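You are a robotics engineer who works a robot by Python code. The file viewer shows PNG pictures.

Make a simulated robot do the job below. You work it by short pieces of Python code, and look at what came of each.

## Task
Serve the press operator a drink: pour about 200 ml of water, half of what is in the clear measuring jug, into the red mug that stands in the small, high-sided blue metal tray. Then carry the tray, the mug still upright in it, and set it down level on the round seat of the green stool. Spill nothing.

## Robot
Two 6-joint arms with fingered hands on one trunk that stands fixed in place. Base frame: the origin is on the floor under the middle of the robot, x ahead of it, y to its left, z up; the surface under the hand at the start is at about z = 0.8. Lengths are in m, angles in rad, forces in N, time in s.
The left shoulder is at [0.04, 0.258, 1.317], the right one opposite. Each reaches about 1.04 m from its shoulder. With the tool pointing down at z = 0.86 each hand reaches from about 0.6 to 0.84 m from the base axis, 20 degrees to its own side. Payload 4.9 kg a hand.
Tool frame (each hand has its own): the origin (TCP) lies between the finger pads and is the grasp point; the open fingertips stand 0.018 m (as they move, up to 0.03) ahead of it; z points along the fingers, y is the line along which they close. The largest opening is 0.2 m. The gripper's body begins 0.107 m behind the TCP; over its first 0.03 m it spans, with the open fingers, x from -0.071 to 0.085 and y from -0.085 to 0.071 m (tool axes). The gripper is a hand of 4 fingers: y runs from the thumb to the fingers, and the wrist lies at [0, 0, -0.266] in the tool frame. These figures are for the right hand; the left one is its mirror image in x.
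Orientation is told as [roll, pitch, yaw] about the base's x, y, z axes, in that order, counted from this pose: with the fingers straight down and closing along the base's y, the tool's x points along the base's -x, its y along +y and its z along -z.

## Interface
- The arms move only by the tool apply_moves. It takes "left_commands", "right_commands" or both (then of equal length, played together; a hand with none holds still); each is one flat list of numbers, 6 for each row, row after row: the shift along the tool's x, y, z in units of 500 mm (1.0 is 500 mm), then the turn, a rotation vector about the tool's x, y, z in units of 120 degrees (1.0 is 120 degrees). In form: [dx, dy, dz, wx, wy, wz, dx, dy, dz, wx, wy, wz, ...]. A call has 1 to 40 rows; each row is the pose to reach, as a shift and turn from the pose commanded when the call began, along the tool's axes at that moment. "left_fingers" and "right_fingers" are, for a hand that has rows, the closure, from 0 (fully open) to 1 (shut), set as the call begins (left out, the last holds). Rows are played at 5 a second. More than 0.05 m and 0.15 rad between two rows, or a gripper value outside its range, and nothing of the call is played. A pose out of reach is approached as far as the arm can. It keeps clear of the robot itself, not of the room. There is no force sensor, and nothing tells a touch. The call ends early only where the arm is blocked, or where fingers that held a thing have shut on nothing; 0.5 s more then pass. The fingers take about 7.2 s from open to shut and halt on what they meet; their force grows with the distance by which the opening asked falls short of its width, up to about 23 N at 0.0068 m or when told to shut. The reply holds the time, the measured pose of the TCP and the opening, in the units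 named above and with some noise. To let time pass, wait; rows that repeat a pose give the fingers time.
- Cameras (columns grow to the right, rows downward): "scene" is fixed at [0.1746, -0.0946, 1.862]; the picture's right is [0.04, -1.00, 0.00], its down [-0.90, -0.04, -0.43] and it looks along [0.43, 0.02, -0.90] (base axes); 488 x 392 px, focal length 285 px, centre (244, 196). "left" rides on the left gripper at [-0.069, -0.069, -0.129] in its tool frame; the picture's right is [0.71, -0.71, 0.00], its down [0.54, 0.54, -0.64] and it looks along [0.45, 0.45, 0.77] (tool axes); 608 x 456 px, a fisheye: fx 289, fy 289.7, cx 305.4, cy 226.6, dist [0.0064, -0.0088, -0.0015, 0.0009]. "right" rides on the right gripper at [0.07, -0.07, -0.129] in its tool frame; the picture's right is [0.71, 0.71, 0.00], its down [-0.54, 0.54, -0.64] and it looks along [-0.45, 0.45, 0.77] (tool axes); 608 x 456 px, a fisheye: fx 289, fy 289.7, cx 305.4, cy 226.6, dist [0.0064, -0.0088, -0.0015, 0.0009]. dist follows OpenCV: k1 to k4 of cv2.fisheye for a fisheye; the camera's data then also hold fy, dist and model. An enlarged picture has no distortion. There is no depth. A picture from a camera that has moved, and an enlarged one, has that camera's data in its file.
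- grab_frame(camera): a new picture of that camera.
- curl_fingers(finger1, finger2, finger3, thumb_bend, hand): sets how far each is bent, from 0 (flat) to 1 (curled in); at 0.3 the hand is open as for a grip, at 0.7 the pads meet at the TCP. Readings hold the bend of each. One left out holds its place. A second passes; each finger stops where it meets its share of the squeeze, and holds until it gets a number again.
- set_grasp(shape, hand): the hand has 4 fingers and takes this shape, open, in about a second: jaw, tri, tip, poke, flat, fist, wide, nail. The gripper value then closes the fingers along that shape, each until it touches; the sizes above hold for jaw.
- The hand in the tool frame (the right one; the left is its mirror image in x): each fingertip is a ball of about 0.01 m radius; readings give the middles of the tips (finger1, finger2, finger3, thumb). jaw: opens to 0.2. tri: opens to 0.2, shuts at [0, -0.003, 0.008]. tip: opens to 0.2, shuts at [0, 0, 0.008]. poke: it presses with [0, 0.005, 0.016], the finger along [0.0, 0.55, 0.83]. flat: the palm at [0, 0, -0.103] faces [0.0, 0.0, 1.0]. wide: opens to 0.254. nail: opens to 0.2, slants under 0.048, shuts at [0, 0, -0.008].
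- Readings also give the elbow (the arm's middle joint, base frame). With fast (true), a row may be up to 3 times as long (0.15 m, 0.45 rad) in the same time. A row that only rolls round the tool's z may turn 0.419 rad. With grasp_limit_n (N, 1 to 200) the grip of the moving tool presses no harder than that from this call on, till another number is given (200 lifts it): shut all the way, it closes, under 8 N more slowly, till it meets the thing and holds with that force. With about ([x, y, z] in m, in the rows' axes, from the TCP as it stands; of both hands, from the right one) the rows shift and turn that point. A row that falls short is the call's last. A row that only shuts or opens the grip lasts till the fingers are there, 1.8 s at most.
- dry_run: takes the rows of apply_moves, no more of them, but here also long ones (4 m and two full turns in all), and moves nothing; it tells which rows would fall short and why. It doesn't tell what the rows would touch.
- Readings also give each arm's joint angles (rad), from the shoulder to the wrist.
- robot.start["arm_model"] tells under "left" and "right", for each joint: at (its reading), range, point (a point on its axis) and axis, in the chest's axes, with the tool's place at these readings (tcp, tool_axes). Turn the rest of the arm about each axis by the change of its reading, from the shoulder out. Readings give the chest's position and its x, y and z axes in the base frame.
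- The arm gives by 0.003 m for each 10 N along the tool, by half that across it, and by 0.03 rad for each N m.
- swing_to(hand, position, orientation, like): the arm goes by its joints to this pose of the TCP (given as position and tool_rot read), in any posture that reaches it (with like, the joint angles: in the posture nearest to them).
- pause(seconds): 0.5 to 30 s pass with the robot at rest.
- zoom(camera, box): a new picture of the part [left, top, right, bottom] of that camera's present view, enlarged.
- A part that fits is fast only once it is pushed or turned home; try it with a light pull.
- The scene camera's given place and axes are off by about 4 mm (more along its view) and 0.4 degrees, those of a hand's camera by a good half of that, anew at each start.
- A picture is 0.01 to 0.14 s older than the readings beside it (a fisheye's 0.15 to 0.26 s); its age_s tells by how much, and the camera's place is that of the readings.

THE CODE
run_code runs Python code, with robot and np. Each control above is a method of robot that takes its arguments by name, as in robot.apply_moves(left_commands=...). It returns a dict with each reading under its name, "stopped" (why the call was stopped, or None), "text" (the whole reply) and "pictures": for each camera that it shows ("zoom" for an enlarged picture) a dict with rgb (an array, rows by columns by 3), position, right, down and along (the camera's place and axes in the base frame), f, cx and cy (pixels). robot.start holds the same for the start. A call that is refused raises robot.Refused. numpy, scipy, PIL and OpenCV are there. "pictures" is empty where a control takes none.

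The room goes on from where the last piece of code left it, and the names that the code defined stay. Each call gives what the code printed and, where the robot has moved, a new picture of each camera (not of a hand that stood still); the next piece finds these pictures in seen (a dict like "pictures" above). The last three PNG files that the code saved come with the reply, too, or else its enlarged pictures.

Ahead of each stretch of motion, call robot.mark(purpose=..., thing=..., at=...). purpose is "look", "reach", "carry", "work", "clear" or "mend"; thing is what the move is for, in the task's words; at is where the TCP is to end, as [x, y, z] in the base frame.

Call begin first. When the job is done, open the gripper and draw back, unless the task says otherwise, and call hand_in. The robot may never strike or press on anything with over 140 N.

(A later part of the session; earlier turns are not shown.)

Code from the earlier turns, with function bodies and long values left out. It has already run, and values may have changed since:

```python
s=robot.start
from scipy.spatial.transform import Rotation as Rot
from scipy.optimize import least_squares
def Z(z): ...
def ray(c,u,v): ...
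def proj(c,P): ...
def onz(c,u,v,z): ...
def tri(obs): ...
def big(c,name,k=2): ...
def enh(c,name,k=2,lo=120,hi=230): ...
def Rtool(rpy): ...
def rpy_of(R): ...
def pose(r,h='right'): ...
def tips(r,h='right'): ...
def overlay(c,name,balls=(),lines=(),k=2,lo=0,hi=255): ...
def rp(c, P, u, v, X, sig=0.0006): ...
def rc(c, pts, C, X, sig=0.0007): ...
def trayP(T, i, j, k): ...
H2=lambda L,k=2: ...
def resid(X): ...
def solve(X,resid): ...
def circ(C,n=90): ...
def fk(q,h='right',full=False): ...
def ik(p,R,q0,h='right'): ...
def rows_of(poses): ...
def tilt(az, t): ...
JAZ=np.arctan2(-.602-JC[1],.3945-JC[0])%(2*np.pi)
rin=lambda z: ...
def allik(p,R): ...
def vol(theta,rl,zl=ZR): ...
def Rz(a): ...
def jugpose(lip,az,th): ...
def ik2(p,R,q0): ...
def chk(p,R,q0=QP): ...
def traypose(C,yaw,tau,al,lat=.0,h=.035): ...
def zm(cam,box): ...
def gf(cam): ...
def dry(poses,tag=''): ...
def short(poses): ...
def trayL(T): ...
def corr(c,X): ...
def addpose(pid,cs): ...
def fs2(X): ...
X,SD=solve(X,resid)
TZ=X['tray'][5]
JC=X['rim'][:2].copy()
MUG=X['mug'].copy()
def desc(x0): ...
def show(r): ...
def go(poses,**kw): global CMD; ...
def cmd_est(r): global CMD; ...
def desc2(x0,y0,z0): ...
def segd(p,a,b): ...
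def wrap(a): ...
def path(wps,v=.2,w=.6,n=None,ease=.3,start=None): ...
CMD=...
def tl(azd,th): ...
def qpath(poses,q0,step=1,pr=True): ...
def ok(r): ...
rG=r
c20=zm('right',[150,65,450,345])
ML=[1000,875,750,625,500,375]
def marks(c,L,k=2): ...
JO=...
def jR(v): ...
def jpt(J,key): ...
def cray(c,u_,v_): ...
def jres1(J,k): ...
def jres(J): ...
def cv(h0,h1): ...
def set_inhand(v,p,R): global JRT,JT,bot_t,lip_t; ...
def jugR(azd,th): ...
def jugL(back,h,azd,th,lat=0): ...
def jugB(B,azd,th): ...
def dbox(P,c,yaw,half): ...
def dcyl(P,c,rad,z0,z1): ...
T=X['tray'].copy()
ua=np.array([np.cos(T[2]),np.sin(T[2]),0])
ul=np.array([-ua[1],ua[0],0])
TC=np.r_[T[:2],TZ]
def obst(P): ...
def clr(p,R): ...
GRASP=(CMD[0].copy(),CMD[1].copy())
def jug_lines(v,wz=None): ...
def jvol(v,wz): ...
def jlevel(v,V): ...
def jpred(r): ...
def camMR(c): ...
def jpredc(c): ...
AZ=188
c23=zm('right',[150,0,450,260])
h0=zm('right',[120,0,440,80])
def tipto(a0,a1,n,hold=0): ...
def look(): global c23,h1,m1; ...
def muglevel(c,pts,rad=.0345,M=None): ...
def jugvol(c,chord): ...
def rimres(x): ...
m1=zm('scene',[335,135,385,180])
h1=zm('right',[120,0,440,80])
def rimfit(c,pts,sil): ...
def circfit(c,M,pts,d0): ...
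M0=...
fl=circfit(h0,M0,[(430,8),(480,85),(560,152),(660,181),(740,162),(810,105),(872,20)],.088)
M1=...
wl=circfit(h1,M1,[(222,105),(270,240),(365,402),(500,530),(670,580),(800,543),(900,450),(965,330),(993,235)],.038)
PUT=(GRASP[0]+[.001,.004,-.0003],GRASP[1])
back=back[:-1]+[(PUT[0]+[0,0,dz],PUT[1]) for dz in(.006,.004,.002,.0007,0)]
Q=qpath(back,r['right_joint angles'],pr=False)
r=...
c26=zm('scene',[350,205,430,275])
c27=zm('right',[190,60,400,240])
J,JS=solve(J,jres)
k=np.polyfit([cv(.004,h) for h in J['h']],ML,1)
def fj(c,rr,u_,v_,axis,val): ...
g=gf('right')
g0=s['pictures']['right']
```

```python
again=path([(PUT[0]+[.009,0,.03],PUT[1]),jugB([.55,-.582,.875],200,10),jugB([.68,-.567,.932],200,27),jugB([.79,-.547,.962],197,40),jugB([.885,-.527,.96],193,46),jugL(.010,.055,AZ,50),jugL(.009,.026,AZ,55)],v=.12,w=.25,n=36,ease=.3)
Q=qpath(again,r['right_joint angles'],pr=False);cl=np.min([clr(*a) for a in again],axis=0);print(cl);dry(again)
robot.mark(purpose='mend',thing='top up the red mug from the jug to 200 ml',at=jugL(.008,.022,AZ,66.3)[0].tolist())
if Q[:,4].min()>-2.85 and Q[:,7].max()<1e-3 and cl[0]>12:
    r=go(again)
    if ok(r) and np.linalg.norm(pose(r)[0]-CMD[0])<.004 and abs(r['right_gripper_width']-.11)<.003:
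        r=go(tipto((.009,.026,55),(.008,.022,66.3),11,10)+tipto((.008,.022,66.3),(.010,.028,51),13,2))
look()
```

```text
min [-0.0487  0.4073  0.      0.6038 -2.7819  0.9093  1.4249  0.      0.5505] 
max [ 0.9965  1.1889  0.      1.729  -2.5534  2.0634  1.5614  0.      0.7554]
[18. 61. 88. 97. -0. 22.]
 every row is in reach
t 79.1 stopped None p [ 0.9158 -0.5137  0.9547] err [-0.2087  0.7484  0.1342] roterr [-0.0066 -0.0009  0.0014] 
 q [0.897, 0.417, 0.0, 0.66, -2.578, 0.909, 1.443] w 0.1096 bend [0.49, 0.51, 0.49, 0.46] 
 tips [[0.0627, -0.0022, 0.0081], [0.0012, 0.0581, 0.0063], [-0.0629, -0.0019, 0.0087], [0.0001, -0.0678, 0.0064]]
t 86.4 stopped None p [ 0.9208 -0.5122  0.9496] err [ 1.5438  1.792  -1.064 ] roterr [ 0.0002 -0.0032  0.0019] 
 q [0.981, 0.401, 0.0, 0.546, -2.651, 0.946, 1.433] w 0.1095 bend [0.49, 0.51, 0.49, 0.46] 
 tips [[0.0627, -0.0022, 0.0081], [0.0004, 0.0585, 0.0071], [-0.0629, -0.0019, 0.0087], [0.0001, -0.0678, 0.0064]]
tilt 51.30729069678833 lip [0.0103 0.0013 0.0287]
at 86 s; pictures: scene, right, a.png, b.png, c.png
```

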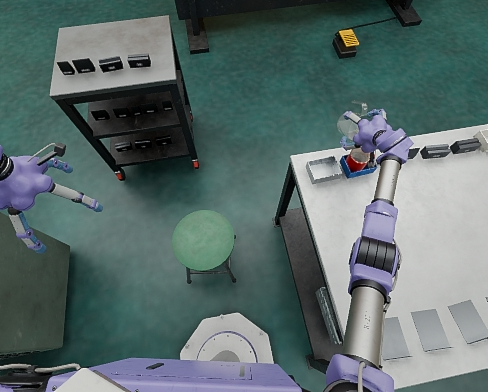

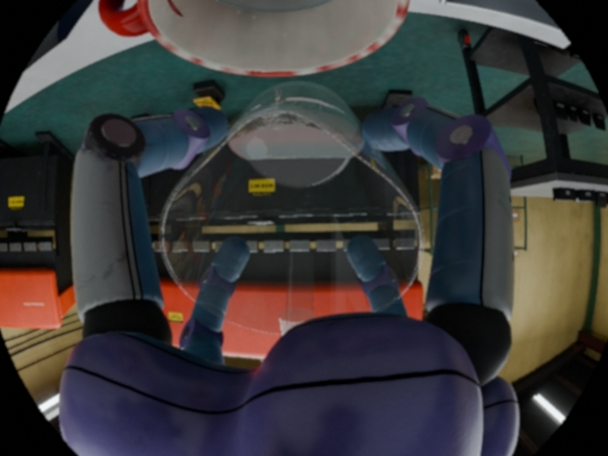

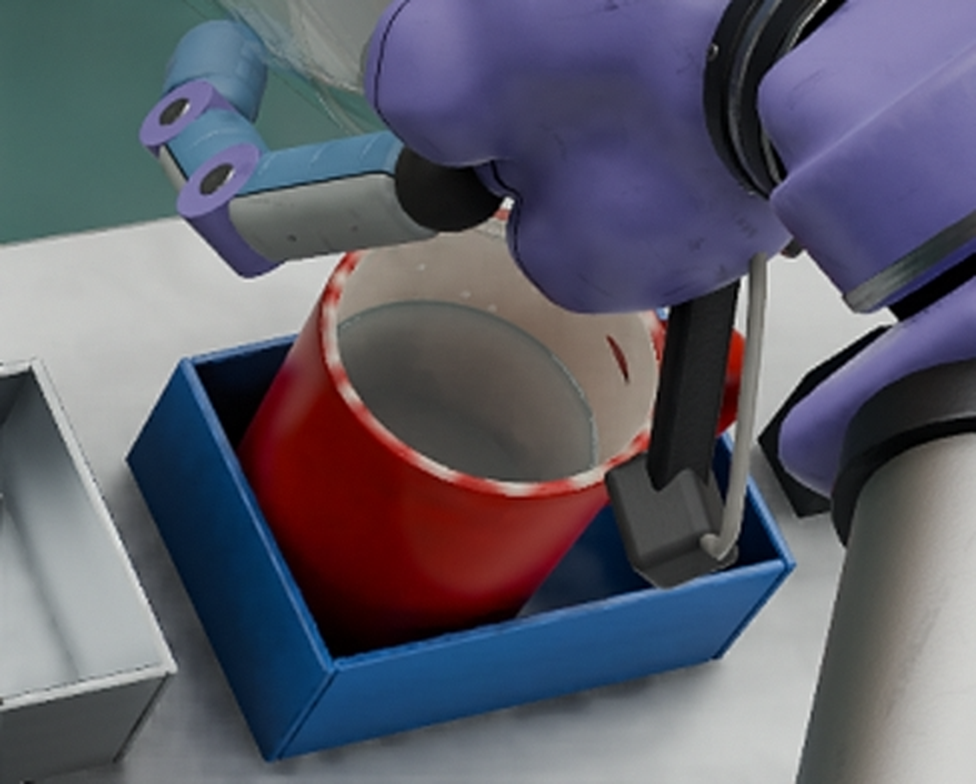

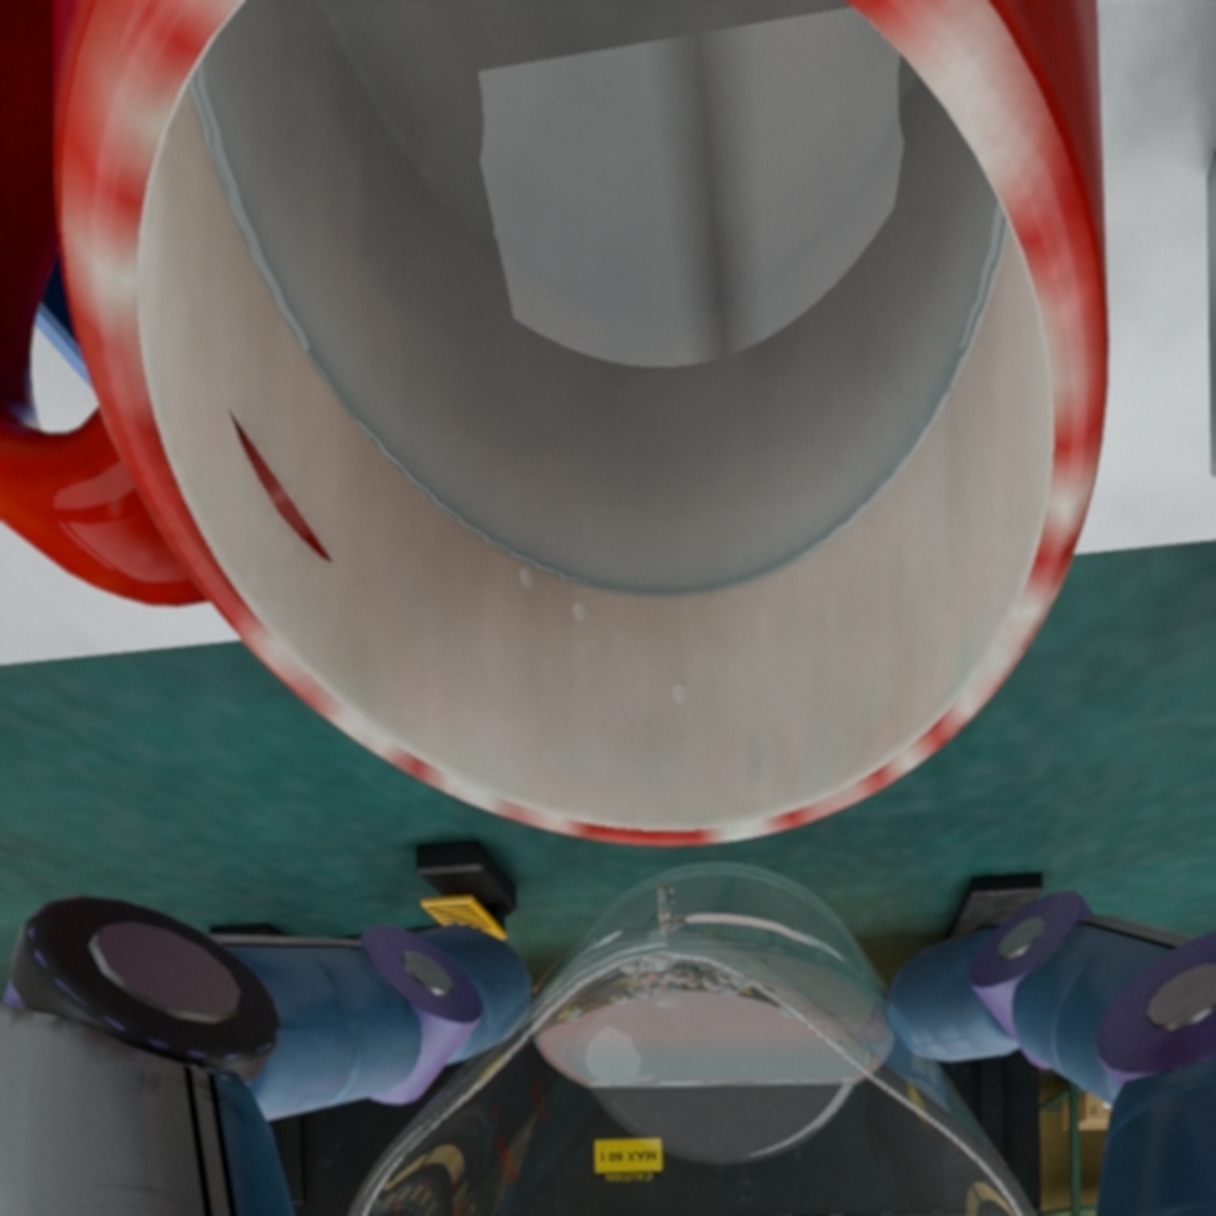

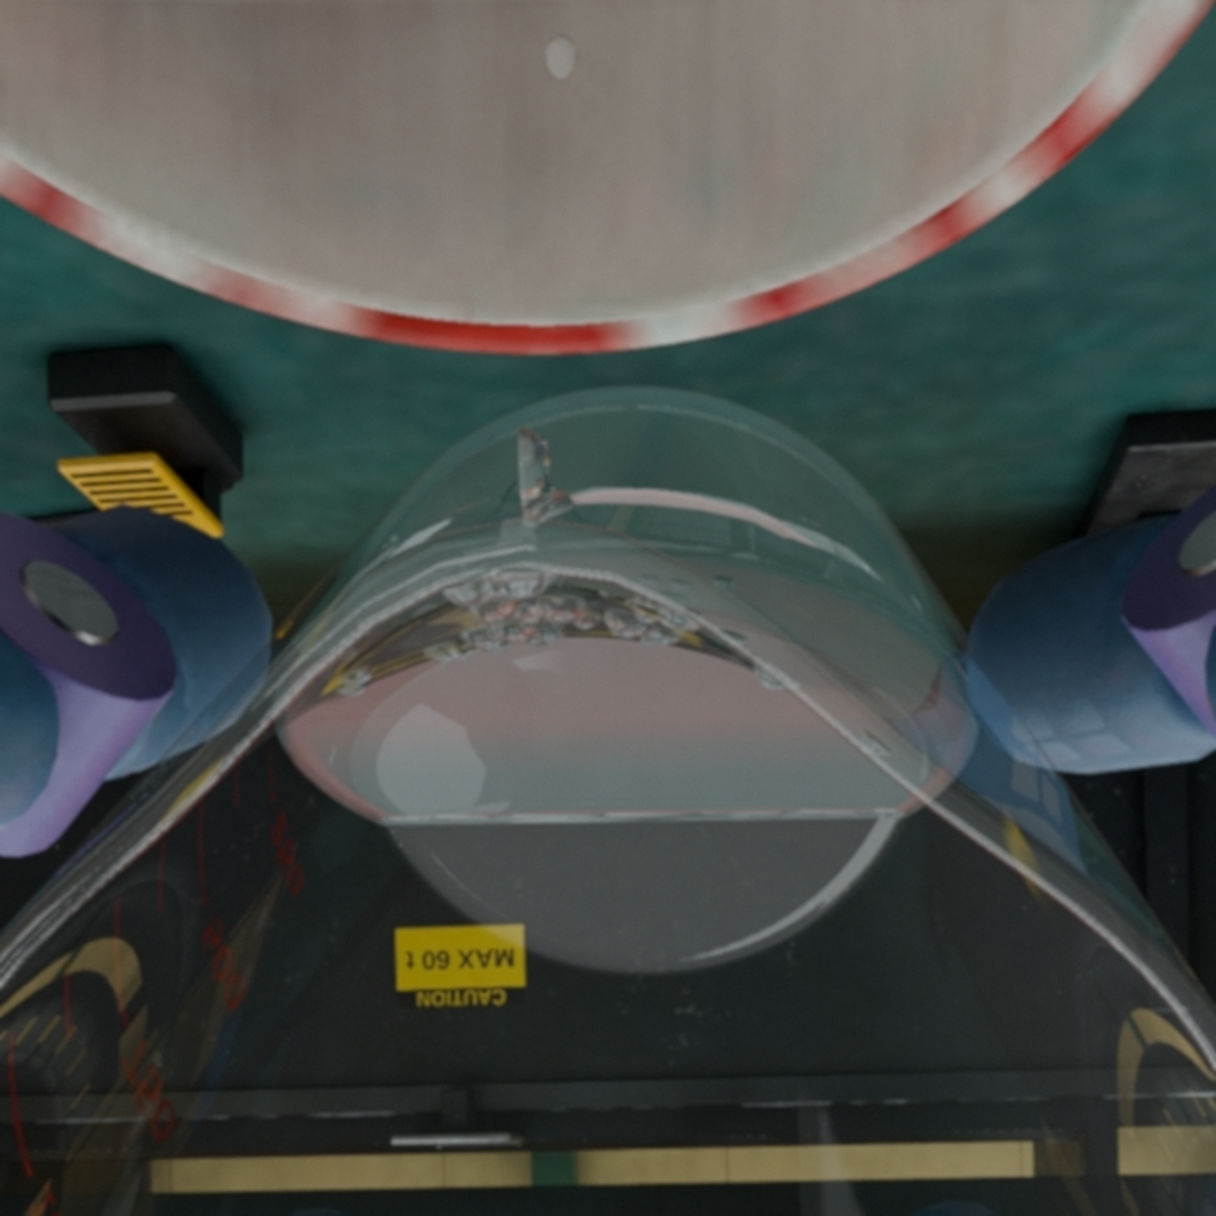

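```python
print(muglevel(m1,[(350,317),(385,304),(425,300),(475,308),(530,336),(570,376),(592,420),(596,455)],.0354))
print('jug',jugvol(c23,[(420,825),(650,822),(850,819)]))
c23=zm('right',[190,60,400,200])
```

```text
[32.8516 32.7345 32.6744 32.7119 33.3027 33.8249 34.0134 34.4251]
jug (np.float64(205.57175471678804), np.float64(-0.022082425930961214))
at 86 s; pictures: 195_zoom.png
```

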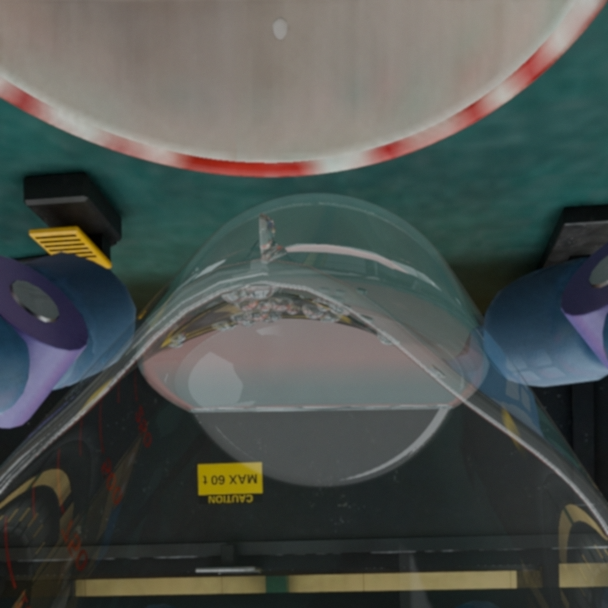

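```python
back=path([jugL(.008,.06,AZ,47.5),jugB([.885,-.527,.955],193,45),jugB([.79,-.547,.962],197,40),jugB([.68,-.567,.932],200,27),jugB([.55,-.582,.872],200,9),(PUT[0]+[.008,0,.028],PUT[1]),(PUT[0]+[.001,0,.008],PUT[1])],v=.11,w=.25,n=36,ease=.25)
back=back[:-1]+[(PUT[0]+[0,0,dz],PUT[1]) for dz in(.006,.004,.002,.0007,0)]
Q=qpath(back,r['right_joint angles'],pr=False);dry(back)
robot.mark(purpose='carry',thing='clear measuring jug, back to its place',at=PUT[0].tolist())
if Q[:,4].min()>-2.85 and Q[:,7].max()<1e-3: r=go(back)
c26=zm('scene',[350,205,430,275]);c27=zm('right',[190,60,400,240]);c28=zm('scene',[320,130,400,195])
overlay(corr(c28,X),'a.png',lines=trayL(X['tray'])+[circ(X['mug'])]);enh(c27,'b.png',2,100,200)
```

```text
min [-0.0498  0.4001  0.      0.5476 -2.8308  0.9509  1.39    0.      0.5502] 
max [ 1.0316  1.1916  0.      1.7299 -2.5482  2.0883  1.5687  0.      0.7598]
 every row is in reach
t 94.7 stopped None p [ 0.4636 -0.5761  0.8962] err [-0.3086  0.0784 -0.5   ] roterr [ 0.0031 -0.0049  0.0003] 
 q [-0.059, 1.187, 0.0, 1.726, -2.567, 1.902, 1.574] w 0.1095 bend [0.49, 0.51, 0.49, 0.46] 
 tips [[0.0627, -0.0022, 0.0081], [0.0004, 0.0585, 0.0071], [-0.0629, -0.0019, 0.0087], [0.0001, -0.0678, 0.0064]]
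at 95 s; pictures: scene, right, a.png, b.png
```

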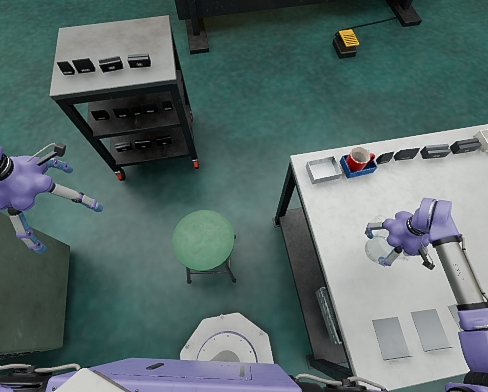

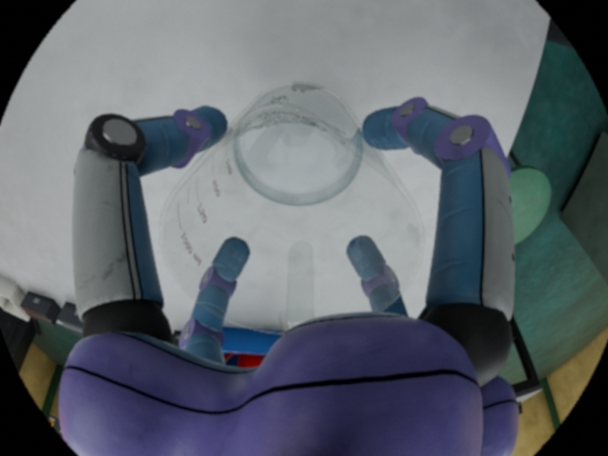

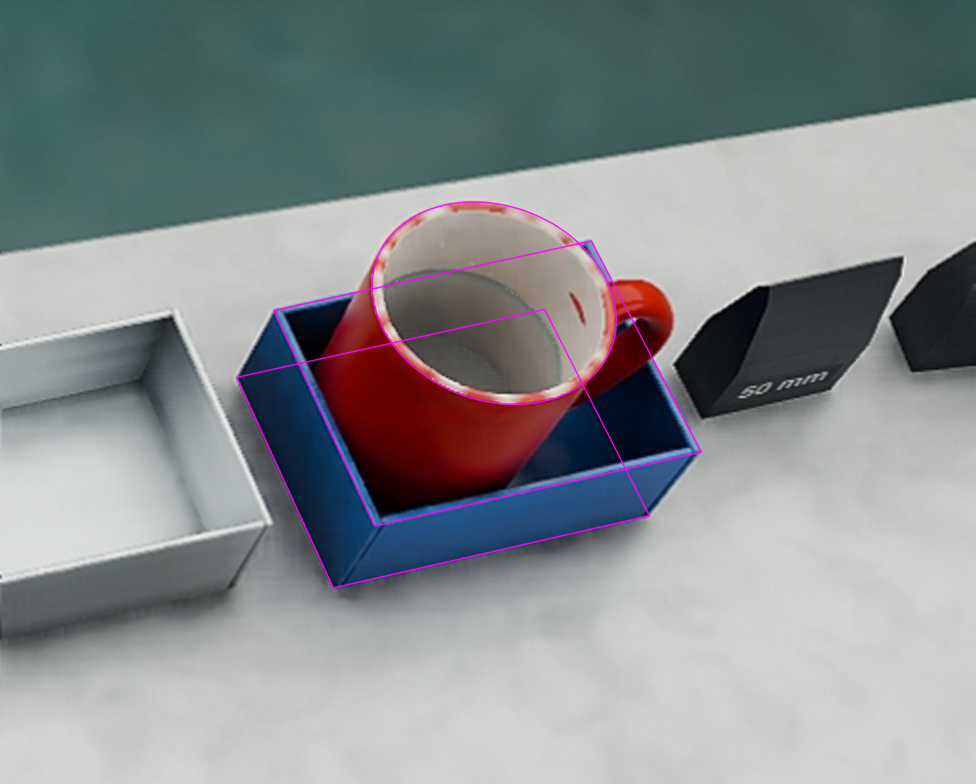

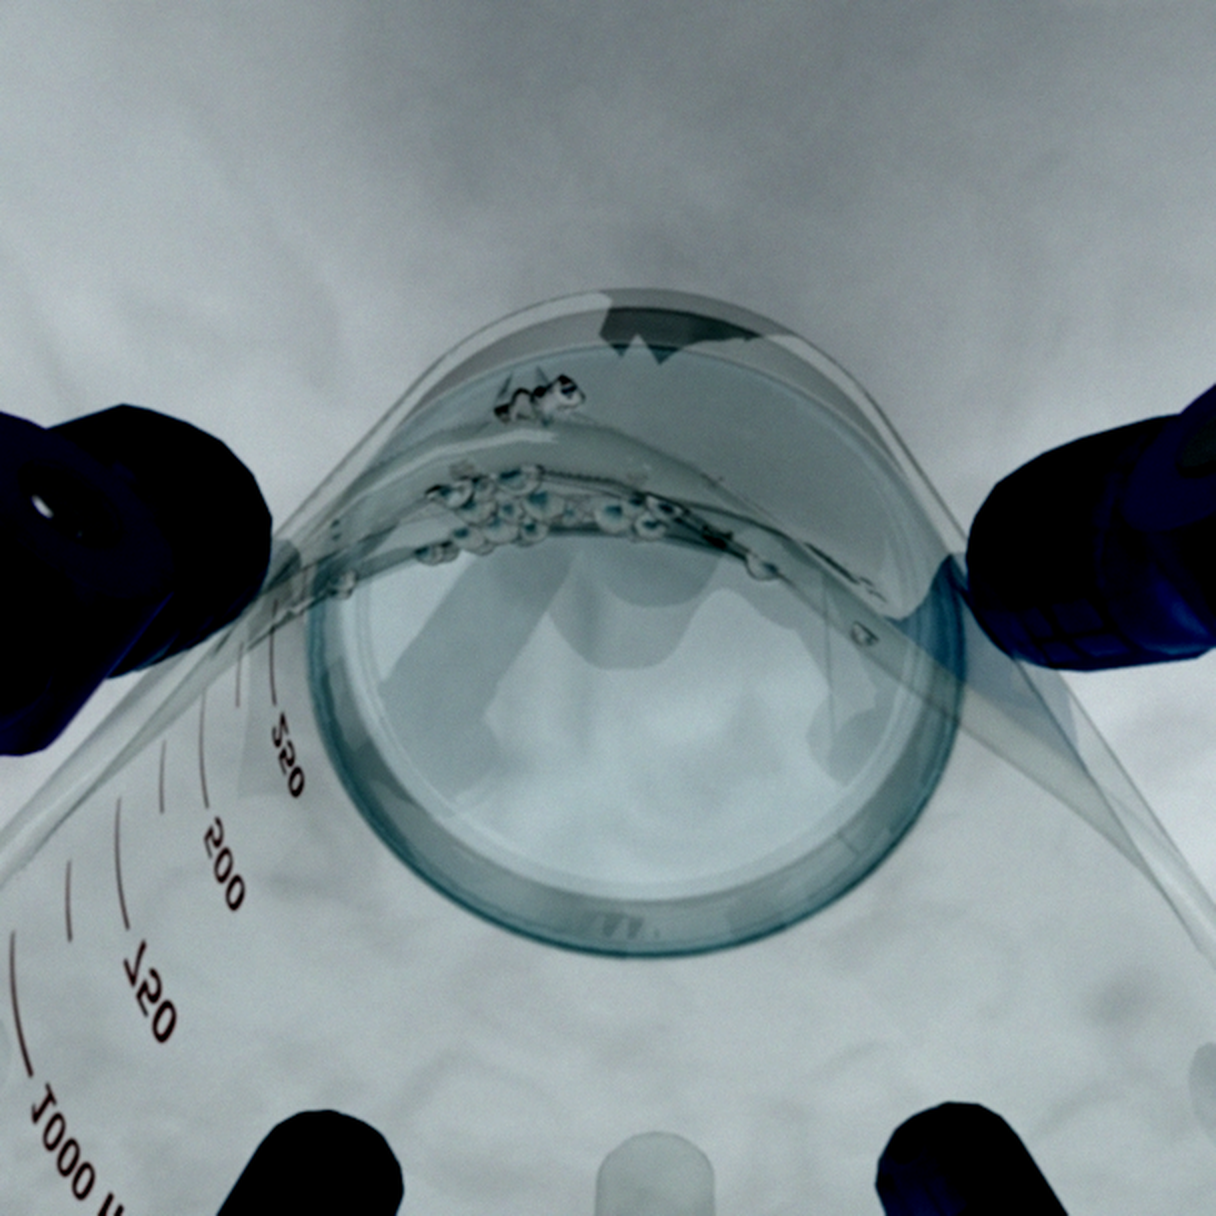

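```python
TAU=37.;HP=.0355;HN=.0125
AP=-.0447-.0085+(HP-HN)/np.tan(np.radians(TAU));print('pinch along',AP,'thumb radial',(HP-HN)/np.sin(np.radians(TAU)))
# hand pose in the tray frame (x: away, y: left, z: up, origin under its middle)
GR=tilt(0,np.radians(TAU))@Rtool([0,0,-np.pi/2]);GP=np.array([AP,0,HP])-.008*GR[:,2]
def tp(C,yd,lean=0):
    a=np.radians(yd);Rt=tilt(a,np.radians(lean))@Rz(a);return np.array(C)+Rt@GP,Rt@GR
YD=np.degrees(T[2]);G=tp(TC,YD);PRE=(G[0]-.06*G[1][:,2],G[1])
print(G[0],chk(*G),chk(*PRE))
def wp(wy,zc,yd,lean,dist=.762):
    p,R=tp([0,0,zc],yd,lean);w=p-.266*R[:,2];wx=.04+np.sqrt(dist**2-(wy+.2581)**2-(w[2]-1.317)**2);C=np.array([wx-w[0],wy-w[1],zc]);return C,yd,lean
ST=X['stool'].copy()
for wy in(-.125,-.12,-.115,-.11):
  for dist in(.765,.769):
    C,yd,_=wp(wy,ST[2],68,0,dist);p,R=tp(C,yd)
    cr=max(np.linalg.norm((C+Rz(np.radians(yd))@[i*.0447,j*.06,0])[:2]-ST[:2]) for i in(-1,1) for j in(-1,1))
    print(wy,dist,C,round(np.linalg.norm(C[:2]-ST[:2]),3),round(cr,3),chk(p,R,[.4,-.2,0,.5,-2.6,.8,1.4])[0],short([tp(*wp(-.5,TZ+.06,40,3)),tp(*wp(-.35,TZ+.03,52,4)),tp(*wp(-.25,.7,57,3)),tp(*wp(-.17,.55,62,1)),(p,R)]))
```

```text
pinch along -0.022677969102730573 thumb radial 0.038217723245817105
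[ 0.8028 -0.5566  0.8368] (array([ 0.7569,  0.5095,  0.    ,  0.6838, -2.6593,  1.2049,  2.0031]), 0.0, np.float64(0.748)) (array([ 0.6022,  0.6078,  0.    ,  0.9951, -2.6518,  1.3564,  2.0993]), 0.0, np.float64(0.709))
-0.125 0.765 [0.5394 0.0489 0.4435] 0.102 0.163 [ 0.3614 -0.1803  0.      0.4668 -2.6433  0.7794  1.2692]  no clear posture reaches the last pose from here)
-0.125 0.769 [0.5465 0.0489 0.4435] 0.098 0.158 [ 0.4115 -0.1777  0.      0.3861 -2.6005  0.7505  1.245 ]  another posture of the arm reaches the last pose)
-0.12 0.765 [0.5379 0.0539 0.4435] 0.098 0.161 [ 0.3593 -0.1872  0.      0.4668 -2.6491  0.7731  1.2763]  no clear posture reaches the last pose from here)
-0.12 0.769 [0.545  0.0539 0.4435] 0.095 0.156 [ 0.4095 -0.1844  0.      0.386  -2.6059  0.744   1.2523]  another posture of the arm reaches the last pose)
-0.115 0.765 [0.5362 0.0589 0.4435] 0.095 0.159 [ 0.3572 -0.194   0.      0.4668 -2.655   0.7667  1.2833]  no clear posture reaches the last pose from here)
-0.115 0.769 [0.5433 0.0589 0.4435] 0.091 0.154 [ 0.4076 -0.1912  0.      0.386  -2.6114  0.7375  1.2596]  no clear posture reaches the last pose from here)
-0.11 0.765 [0.5345 0.0639 0.4435] 0.092 0.158 [ 0.355  -0.2009  0.      0.4668 -2.6609  0.7603  1.2904]  no clear posture reaches the last pose from here)
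-0.11 0.769 [0.5417 0.0639 0.4435] 0.088 0.152 [ 0.4055 -0.1979  0.      0.386  -2.617   0.7309  1.2669]  no clear posture reaches the last pose from here)
at 95 s; pictures: scene
```

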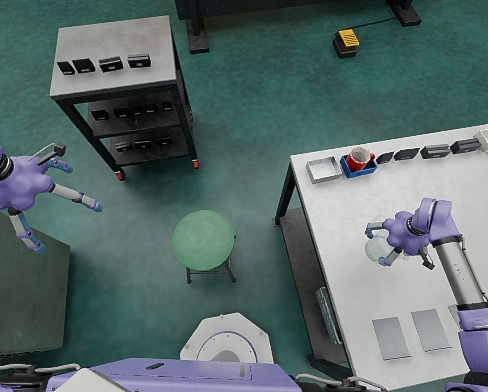

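```python
def tray_way():
    return [tp(TC+[0,0,.022]+.002*ua,YD,.5),tp(TC+[0,0,.062]+.004*ua,YD+5,2),tp(*wp(-.52,TZ+.068,38,3.5,.757)),tp(*wp(-.43,TZ+.062,47,4.5,.76)),tp(*wp(-.33,TZ+.025,53,5,.761)),tp(*wp(-.26,.71,57,4,.761)),tp(*wp(-.19,.59,62,2,.762)),tp(*wp(-.135,.49,67,.3,.765))]
W=path(tray_way(),v=.11,w=.3,start=G,ease=.2)
Q=qpath(W,[.76,.5,0,.7,-2.66,1.2,2.],pr=False);print(len(W))
gx,gy=np.meshgrid(np.linspace(-.0447,.0447,10),np.linspace(-.06,.06,13));TPTS=np.c_[gx.ravel(),gy.ravel(),0*gx.ravel()]
def trayof(p,R): Rt=R@GR.T;return p-Rt@GP,Rt
for i in range(0,len(W),2):
    C,Rt=trayof(*W[i]);print(i,C,Q[i][[0,1,3,4,5,6,8]],np.round(obst(C+TPTS@Rt.T).min(0)[2:4]*1000))
dry([jugB([.56,-.58,.87],200,10),PRE,G]+W[::2]+[tp(*wp(-.125,ST[2],68,0,.769))])
sc=corr(s['pictures']['scene'],X);print(onz(sc,290.5,155.5,TZ),onz(sc,350,375,TZ))
```

```text
min [ 0.4635 -0.1667  0.      0.467  -2.7867  0.863   1.3453  0.      0.7369] 
max [ 0.9796  0.556   0.      0.7882 -2.6281  1.4125  2.0253  0.      0.765 ]
53
0 [ 0.8292 -0.5491  0.7951] [ 0.7568  0.5096  0.6844 -2.6594  1.2053  2.0033  0.7481] [33. 36.]
2 [ 0.8296 -0.5489  0.7991] [ 0.7539  0.5119  0.6979 -2.6631  1.2141  2.0084  0.7468] [33. 36.]
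4 [ 0.8308 -0.5485  0.813 ] [ 0.7454  0.5203  0.7408 -2.6729  1.2424  2.0237  0.7423] [33. 36.]
6 [ 0.8323 -0.5485  0.8446] [ 0.7524  0.5455  0.7882 -2.6608  1.3117  1.9809  0.7369] [32. 35.]
8 [ 0.8357 -0.5422  0.8586] [ 0.807   0.5506  0.7242 -2.6281  1.3596  1.8414  0.7441] [31. 37.]
10 [ 0.8486 -0.5058  0.861 ] [ 0.8626  0.5062  0.6619 -2.6437  1.3846  1.746   0.7503] [21. 64.]
12 [ 0.8653 -0.4513  0.8624] [ 0.9096  0.4379  0.6193 -2.6816  1.3983  1.6903  0.7542] [ 21. 112.]
14 [ 0.8773 -0.3985  0.8629] [ 0.9441  0.3742  0.5863 -2.7123  1.4058  1.6486  0.7569] [ 21. 165.]
16 [ 0.8831 -0.3539  0.8622] [ 0.9639  0.3237  0.5642 -2.7294  1.4125  1.6103  0.7586] [ 20. 211.]
18 [ 0.8871 -0.3089  0.8595] [ 0.9792  0.2721  0.5426 -2.7445  1.41    1.5826  0.7602] [ 23. 257.]
20 [ 0.8872 -0.265   0.8552] [ 0.9734  0.2217  0.5522 -2.7638  1.4097  1.575   0.7595] [ 48. 301.]
22 [ 0.8843 -0.2193  0.8445] [ 0.9571  0.1675  0.5632 -2.7804  1.3941  1.5765  0.7587] [ 79. 348.]
24 [ 0.8797 -0.1779  0.8282] [ 0.9464  0.1166  0.5474 -2.7867  1.3583  1.5737  0.7599] [110. 389.]
26 [ 0.8725 -0.1477  0.807 ] [ 0.9356  0.0788  0.5171 -2.7813  1.3134  1.5628  0.762 ] [131. 420.]
28 [ 0.8564 -0.124   0.7743] [ 0.8891  0.0489  0.5218 -2.7747  1.2706  1.5534  0.7616] [148. 444.]
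30 [ 0.8351 -0.1035  0.7367] [ 0.8314  0.0222  0.5324 -2.7665  1.2253  1.5411  0.7609] [171. 468.]
32 [ 0.8136 -0.0834  0.7025] [ 0.7845 -0.0038  0.5291 -2.7579  1.1793  1.5243  0.7611] [201. 495.]
34 [ 0.7907 -0.0638  0.6706] [ 0.7398 -0.0296  0.5259 -2.7537  1.1372  1.5071  0.7613] [234. 523.]
36 [ 0.7654 -0.0451  0.6393] [ 0.6931 -0.0546  0.5252 -2.7523  1.0968  1.4893  0.7614] [269. 552.]
38 [ 0.7385 -0.0275  0.6089] [ 0.6474 -0.0784  0.5216 -2.7501  1.0557  1.4694  0.7616] [305. 582.]
40 [ 0.7105 -0.0108  0.5798] [ 0.605  -0.1007  0.5116 -2.7439  1.0124  1.4456  0.7623] [341. 613.]
42 [0.6809 0.0051 0.5518] [ 0.5626 -0.1218  0.5004 -2.7358  0.9688  1.4192  0.763 ] [377. 644.]
44 [0.6515 0.0192 0.5264] [ 0.5224 -0.1406  0.4892 -2.7265  0.9274  1.3921  0.7637] [410. 674.]
46 [0.6274 0.0297 0.5071] [ 0.4912 -0.1546  0.4786 -2.7174  0.8942  1.3686  0.7643] [435. 698.]
48 [0.6121 0.036  0.4955] [ 0.4723 -0.1628  0.471  -2.7105  0.8732  1.3531  0.7648] [451. 712.]
50 [0.6057 0.0385 0.4907] [ 0.4646 -0.1662  0.4675 -2.7074  0.8643  1.3463  0.765 ] [457. 718.]
52 [0.6047 0.0389 0.49  ] [ 0.4635 -0.1667  0.467  -2.7069  0.863   1.3453  0.765 ] [458. 719.]
 every row is in reach
[ 0.8786 -0.268   0.7949] [ 0.0578 -0.4288  0.7949]
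at 95 s; pictures: scene
```

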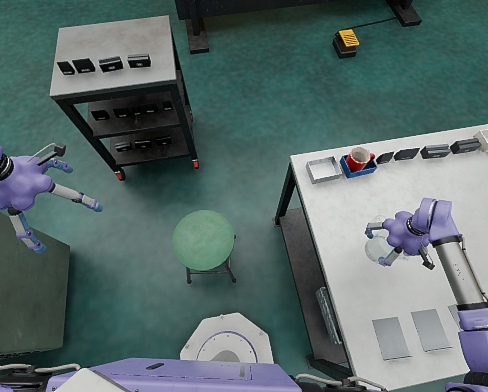

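```python
FD=np.array([[1,0,0],[0,1,0],[-1,0,0],[0,-1,0.]])
def handballs(rad):
    B=[];ez=np.array([0,0,1.])
    for d,a in zip(FD,rad):
        pip=.0935-max(0,.085-a)*.25;pts=[(.055,-.115,.015),(pip,-.052,.0135),(a+(pip-a)*.45 if a<pip else a-.003,-.012,.011),(a,.008,.01)]
        for i in range(3):
            for x in np.linspace(0,1,5): q=np.array(pts[i])*(1-x)+np.array(pts[i+1])*x;B.append(np.r_[d*q[0]+ez*q[1],q[2]])
    for a in np.linspace(0,2*np.pi,12,endpoint=False): B.append([.045*np.cos(a),.045*np.sin(a),-.135,.028])
    B+=[[.08,-.08,-.145,.018],[.072,-.072,-.132,.014],[0,0,-.23,.06],[0,0,-.28,.075]]
    return np.array(B)
te=np.array([.8786-.0578,-.268+.4288]);tyaw=np.arctan2(te[1],te[0]);TABC=np.array([.8786,-.268,TZ-.4])+Rz(tyaw)@[-.42,-.7,0]
def hclr(p,R,rad):
    B=handballs(rad);P=p+B[:,:3]@R.T
    D=np.c_[obst(P)[:,:4],dbox(P,TABC,tyaw,np.array([.42,.7,.4])),dcyl(P,JC,.0605,TZ,.941),dbox(P,np.r_[JC+.016*ua[:2],.87],JAZ,np.array([.089,.009,.075]))]
    return np.round((D-B[:,3:]).min(0)*1000)
def mixR(a): return Rot.from_rotvec(a*Rot.from_matrix(PRE[1]@PUT[1].T).as_rotvec()).as_matrix()@PUT[1]
PRE=(G[0]-.045*G[1][:,2]-.002*ul,G[1])
toT=path([(PUT[0]+[.002,-.003,.035],PUT[1]),(np.array([.474,-.579,.966]),PUT[1]),(np.array([.53,-.577,1.0]),mixR(.12)),(np.array([.66,-.575,.975]),mixR(.7)),(PRE[0]-.04*G[1][:,2],mixR(.98)),PRE],v=.17,ease=.35)
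Q=qpath(toT,r['right_joint angles'],pr=False);dry(toT)
print('mug tray grey dies table jug handle')
for a in toT: print(a[0],hclr(*a,[.088]*4))
print('carry',np.min([hclr(*a,[.068,.12,.068,.038]) for a in W[8:]],axis=0))
```

```text
min [-0.0495  0.5822  0.      0.921  -2.9474  1.324   1.3256  0.      0.5451] 
max [ 0.6396  1.281   0.      1.7485 -2.5001  2.3509  2.1037  0.      0.7197]
 right hand would fall short: row 8 (row 8: joint 4 at its end (1 is at the shoulder); short by 0.012 m and 0.017 rad; another posture of the arm reaches the last pose)
mug tray grey dies table jug handle
[ 0.4639 -0.5762  0.8972] [243. 244. 258. 292.  84.  14.  37.]
[ 0.4639 -0.5767  0.9007] [243. 245. 259. 293.  88.  14.  38.]
[ 0.4642 -0.5778  0.9096] [244. 247. 261. 294.  97.  15.  41.]
[ 0.4653 -0.579   0.9252] [246. 251. 264. 295. 112.  15.  42.]
[ 0.4685 -0.5791  0.9487] [246. 256. 269. 297. 136.  13.  43.]
[ 0.4788 -0.5788  0.973 ] [243. 258. 270. 295. 160.  18.  44.]
[ 0.5081 -0.5777  0.994 ] [227. 247. 255. 278. 178.  34.  49.]
[ 0.5388 -0.5768  0.9999] [208. 231. 235. 256. 179.  35.  50.]
[ 0.5654 -0.5763  0.9978] [190. 212. 216. 237. 171.  30.  45.]
[ 0.5911 -0.576   0.9936] [166. 195. 200. 218. 160.  28.  39.]
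[ 0.6166 -0.5757  0.9877] [145. 181. 188. 199. 147.  35.  35.]
[ 0.6422 -0.5753  0.9805] [127. 170. 178. 179. 133.  46.  48.]
[ 0.6688 -0.5748  0.9717] [111. 151. 171. 157. 119.  56.  55.]
[ 0.6972 -0.5744  0.9553] [ 92. 125. 140. 129.  98.  68.  56.]
[ 0.7245 -0.5738  0.9335] [ 73.  96. 103.  98.  73.  60.  43.]
[ 0.7465 -0.573   0.9127] [55. 71. 73. 70. 50. 57. 24.]
[ 0.7614 -0.5715  0.8962] [39. 51. 51. 50. 32. 63. 20.]
[ 0.7704 -0.5687  0.8835] [27. 37. 35. 36. 19. 70. 25.]
[ 0.7752 -0.5668  0.8761] [20. 31. 26. 30. 12. 74. 30.]
[ 0.777  -0.5661  0.8732] [17. 28. 22. 28.  9. 76. 32.]
[ 0.7773 -0.566   0.8728] [16. 28. 22. 27.  8. 77. 32.]
carry [-26.  20.  17.  33.  35. 101.  56.]
at 95 s; pictures: scene
```

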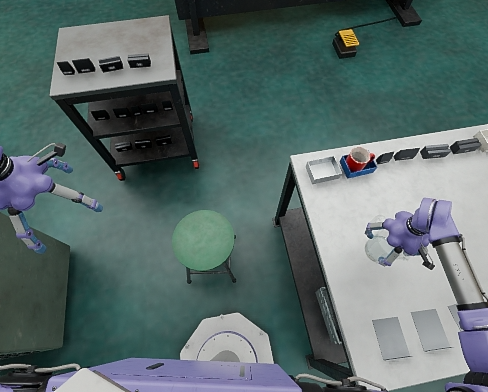

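```python
def tyR(th,f,azd=YD): return tilt(np.radians(azd),np.radians(th))@Rtool([0,0,-.4733+f*(T[2]-np.pi/2+.4733)])
PRE=(G[0]-.06*G[1][:,2]-.002*ul,G[1])
toT=path([(PUT[0]+[.002,-.003,.035],PUT[1]),(np.array([.474,-.579,.966]),PUT[1]),(np.array([.535,-.577,1.002]),tyR(11,.15,22)),(np.array([.655,-.575,.985]),tyR(31,.7,20)),(PRE[0]-.035*G[1][:,2]+[.004,0,.004],tyR(36.5,.98)),PRE],v=.17,ease=.35)
Q=qpath(toT,r['right_joint angles'],pr=False);dry(toT);cl=np.min([hclr(*a,[.088]*4) for a in toT],axis=0);print(cl,np.min([hclr(*a,[.088]*4) for a in toT[6:]],axis=0))
if Q[:,4].min()>-2.82 and Q[:,1].max()<1.35 and cl.min()>=10:
    robot.mark(purpose='clear',thing='clear measuring jug',at=[.474,-.579,.966])
    r=go([tuple(CMD)],right_fingers=.2)
    if min(abs(np.array(r['right_fingertips'])[:,:2]).max(1))>.08:
        robot.mark(purpose='reach',thing='blue metal tray',at=G[0].tolist())
        r=go(toT)
        if ok(r):
            r=robot.curl_fingers(hand='right',finger1=.44,finger2=.22,finger3=.43,thumb_bend=.585);show(r)
```

```text
min [-0.0495  0.6083  0.      0.986  -2.6509  1.3553  1.5042  0.      0.5452] 
max [ 0.6075  1.2808  0.      1.7485 -2.4229  2.0757  2.1196  0.      0.7101]
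 every row is in reach
[28. 39. 37. 39. 20. 13. 23.] [28. 39. 37. 39. 20. 26. 23.]
t 96.3 stopped None p [ 0.4636 -0.5763  0.8963] err [-0.3086 -0.1216 -0.4   ] roterr [0.0009 0.004  0.0013] 
 q [-0.042, 1.168, 0.0, 1.719, -2.602, 1.939, 1.55] w 0.1565 bend [0.38, 0.38, 0.38, 0.39] 
 tips [[0.0896, 0.0004, 0.008], [-0.0002, 0.0893, 0.0084], [-0.0898, 0.0002, 0.0073], [-0.0006, -0.0887, 0.0082]]
t 100.8 stopped None p [ 0.7683 -0.568   0.8846] err [-0.3088  0.4836 -0.1463] roterr [-0.0012  0.0005 -0.0009] 
 q [0.607, 0.607, 0.0, 0.99, -2.655, 1.36, 2.096] w 0.1565 bend [0.38, 0.38, 0.38, 0.39] 
 tips [[0.0896, 0.0004, 0.008], [-0.0002, 0.0893, 0.0084], [-0.0898, 0.0002, 0.0073], [-0.0006, -0.0887, 0.0082]]
t 102.1 stopped None p [ 0.7683 -0.568   0.8843] err [-0.3088  0.4836 -0.4463] roterr [-0.0012  0.0005 -0.0009] 
 q [0.607, 0.607, 0.0, 0.99, -2.656, 1.358, 2.096] w 0.0697 bend [0.44, 0.29, 0.43, 0.58] 
 tips [[0.075, 0.0001, 0.0082], [-0.001, 0.1128, 0.0043], [-0.0774, -0.0001, 0.0089], [0.0004, -0.0404, 0.0076]]
at 102 s; pictures: scene, right
```

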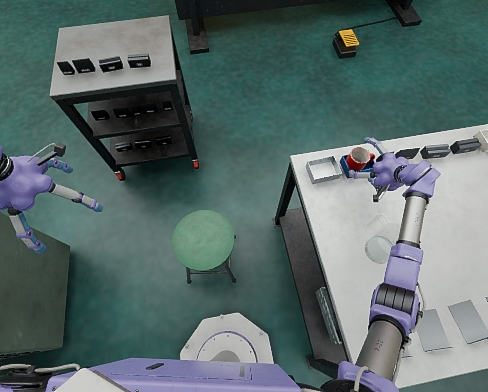

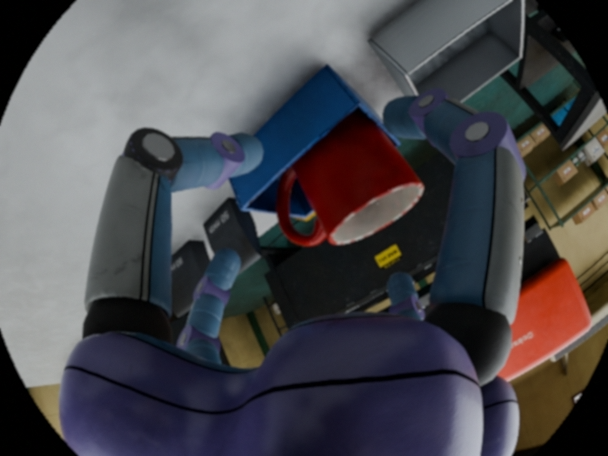

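```python
rP=r
c30=zm('right',[205,40,450,260]);c31=zm('scene',[325,130,415,210]);g=gf('right')
overlay(corr(c30,X),'a.png',[(P,.01) for P in tips(r)],lines=trayL(X['tray'])+[circ(X['mug'])])
overlay(corr(c31,X),'b.png',[(P,.01) for P in tips(r)],lines=trayL(X['tray']),k=3)
print('f1',fj(g,r,477,131,1,-.012),fj(g,r,424,100,1,-.0105),'thumb',fj(g,r,158,147,0,.0125),fj(g,r,229,146,0,.0105))
```

```text
f1 [ 0.0908 -0.012  -0.0525] [ 0.0876 -0.0105 -0.0068] thumb [ 0.0125 -0.0795 -0.0503] [ 0.0105 -0.0573 -0.0144]
at 102 s; pictures: a.png, b.png
```

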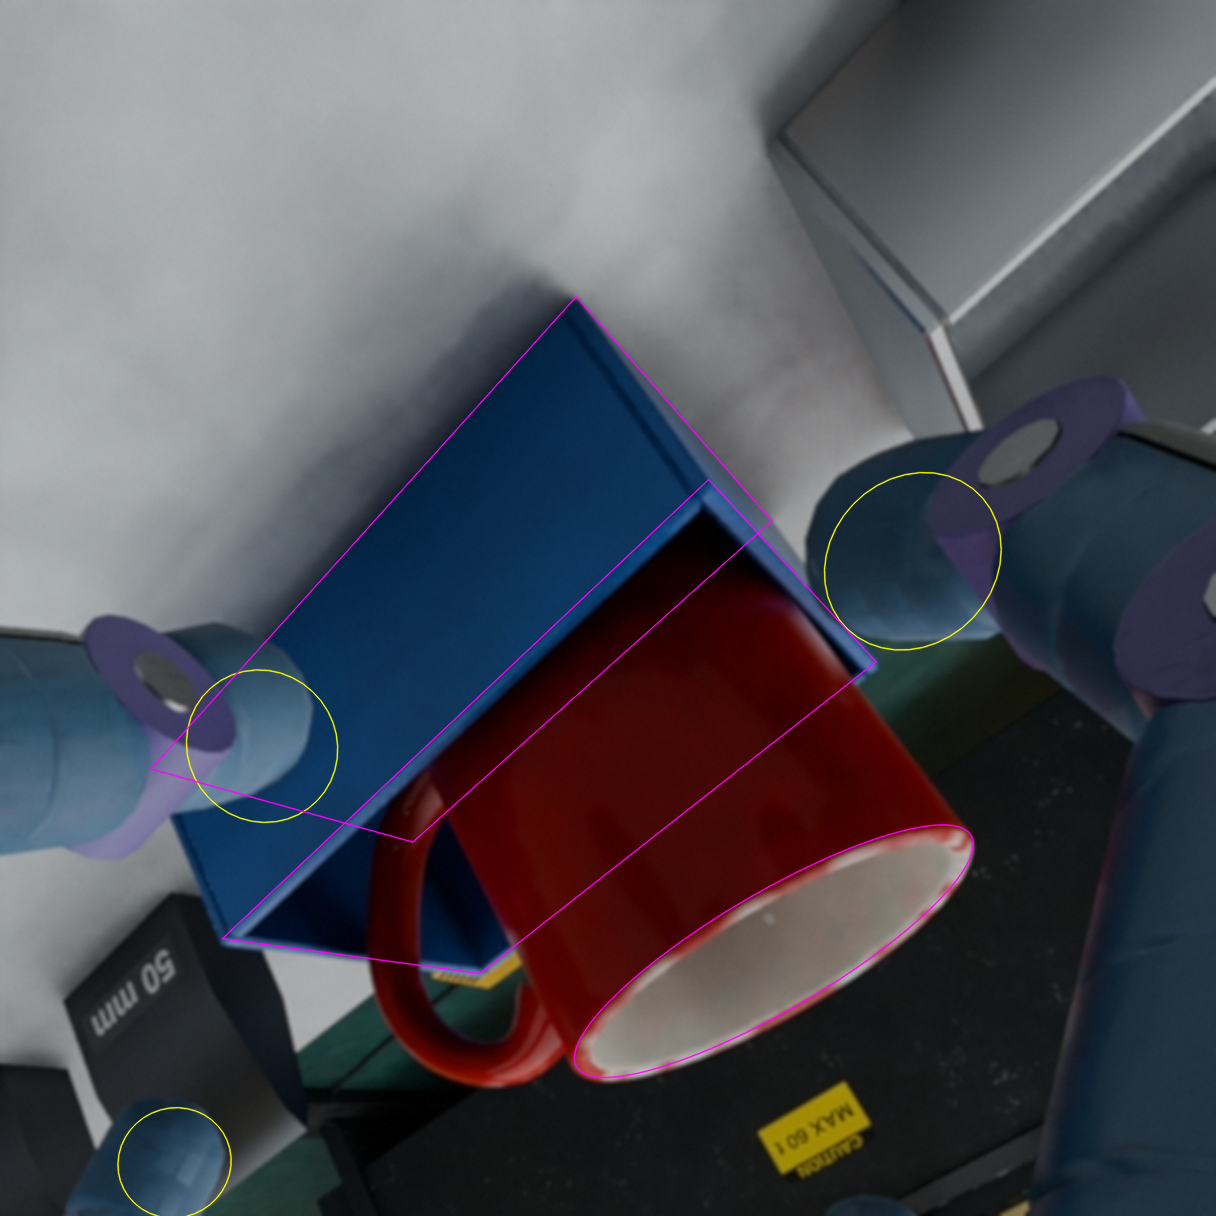

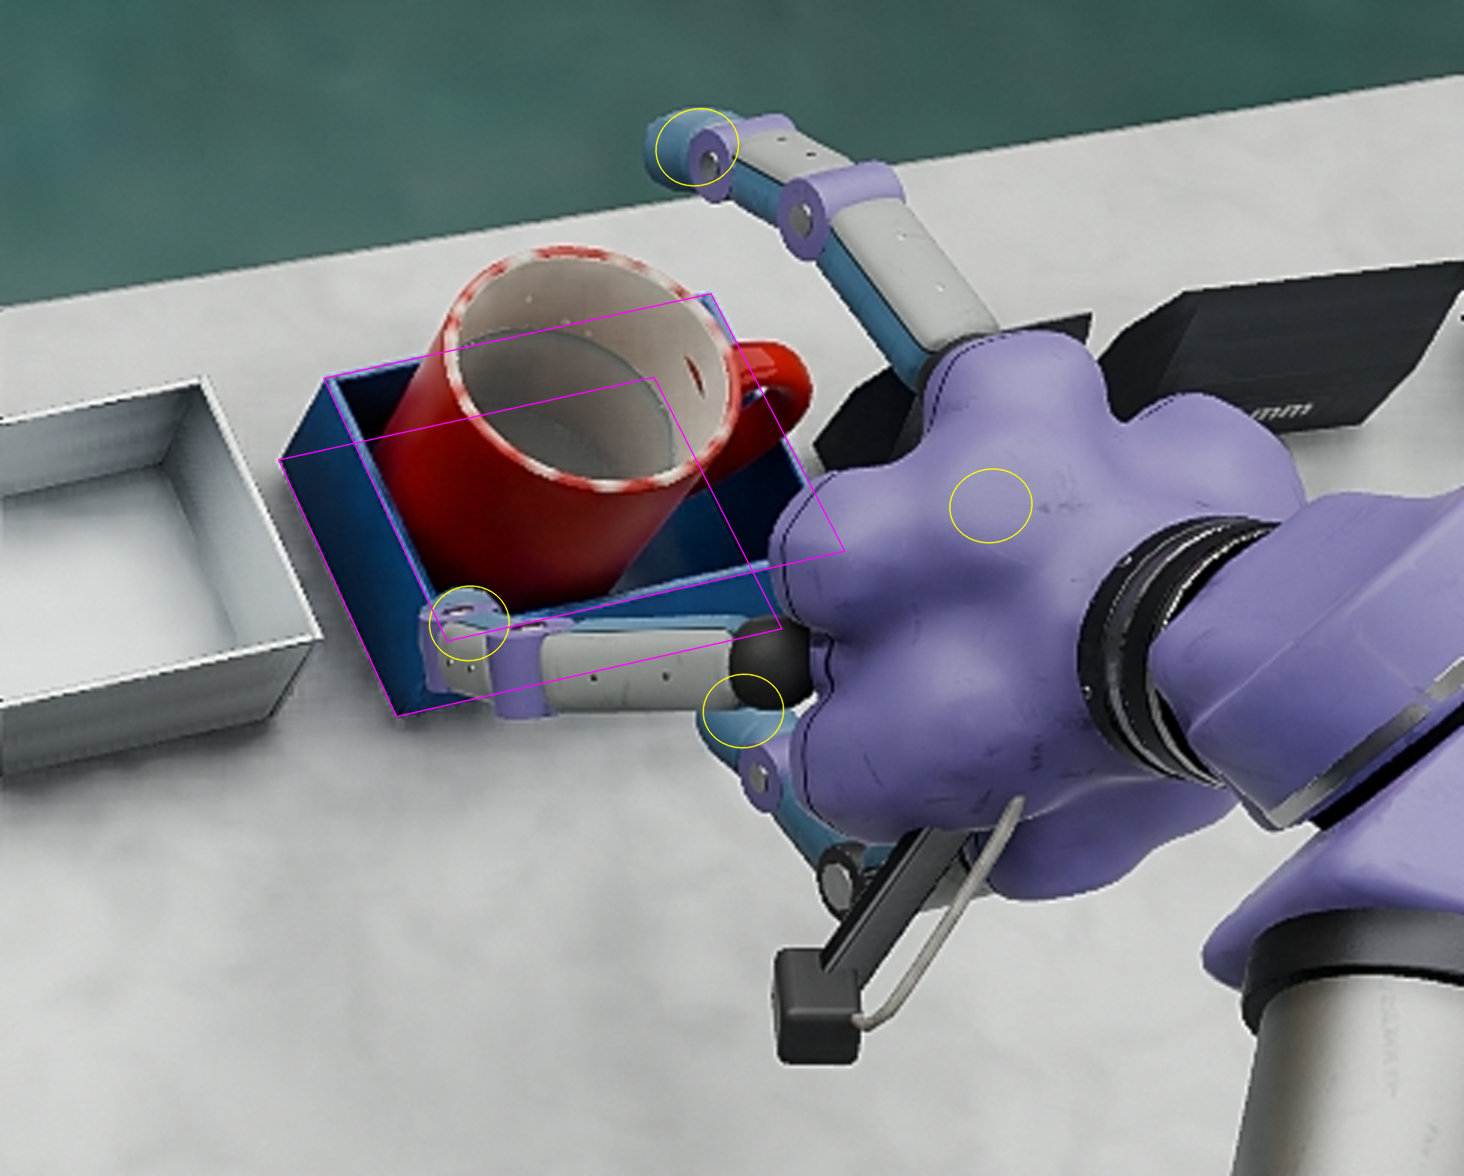

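```python
def tipfit(obs,rr,axis,x0,rad=None):
    p,R=pose(rr);rays=[]
    for c,L,k in obs:
        for u_,v_ in L:
            o,d=ray(corr(c,X),u_/k,v_/k);rays.append((R.T@(o-p),R.T@d))
    def res(x):
        C=np.array([x[0],0,x[1]]) if axis==0 else np.array([0,x[0],x[1]])
        return [(np.linalg.norm(np.cross(C-o,d))-(rad or x[2]))*1000 for o,d in rays]
    f=least_squares(res,x0,x_scale=.001);print(f.x,np.round(f.fun,1));return f.x
th=tipfit([(c30,[(215,623),(262,635),(297,667),(312,708),(305,750),(275,780)],2)],rP,1,[-.045,.008,.01])
f1=tipfit([(c30,[(900,442),(850,465),(820,495),(806,540),(812,595),(840,628),(880,640)],2)],rP,0,[.075,.01,.01])
c32=zm('right',[170,100,290,200]);c33=zm('right',[370,70,480,160])
enh(c32,'a.png',2,0,190);enh(c33,'b.png',2,0,150)
# the same on the jug, where the wall was touched
tipfit([(c20,[(270,275),(330,298),(362,345),(364,385),(335,420)],2)],rG,1,[-.068,.008,.01]);tipfit([(c20,[(900,297),(845,328),(826,375),(838,420),(880,447)],2)],rG,0,[.063,.01,.01]);print(rG['right_fingertips'])
```

```text
[-0.0464  0.0103  0.011 ] [ 0.2 -0.2 -0.1  0.1  0.2 -0.2]
[0.0754 0.0142 0.0115] [ 0.  -0.1  0.2 -0.2  0.1  0.1 -0.1]
[-0.0712  0.013   0.0111] [ 0.2 -0.3 -0.   0.3 -0.2]
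[0.0632 0.0211 0.0115] [ 0.  -0.1  0.   0.  -0. ]
[[0.0623, -0.0027, 0.0088], [-0.0002, 0.0576, 0.0068], [-0.0629, -0.0027, 0.0082], [-0.0003, -0.0683, 0.0065]]
at 102 s; pictures: a.png, b.png
```

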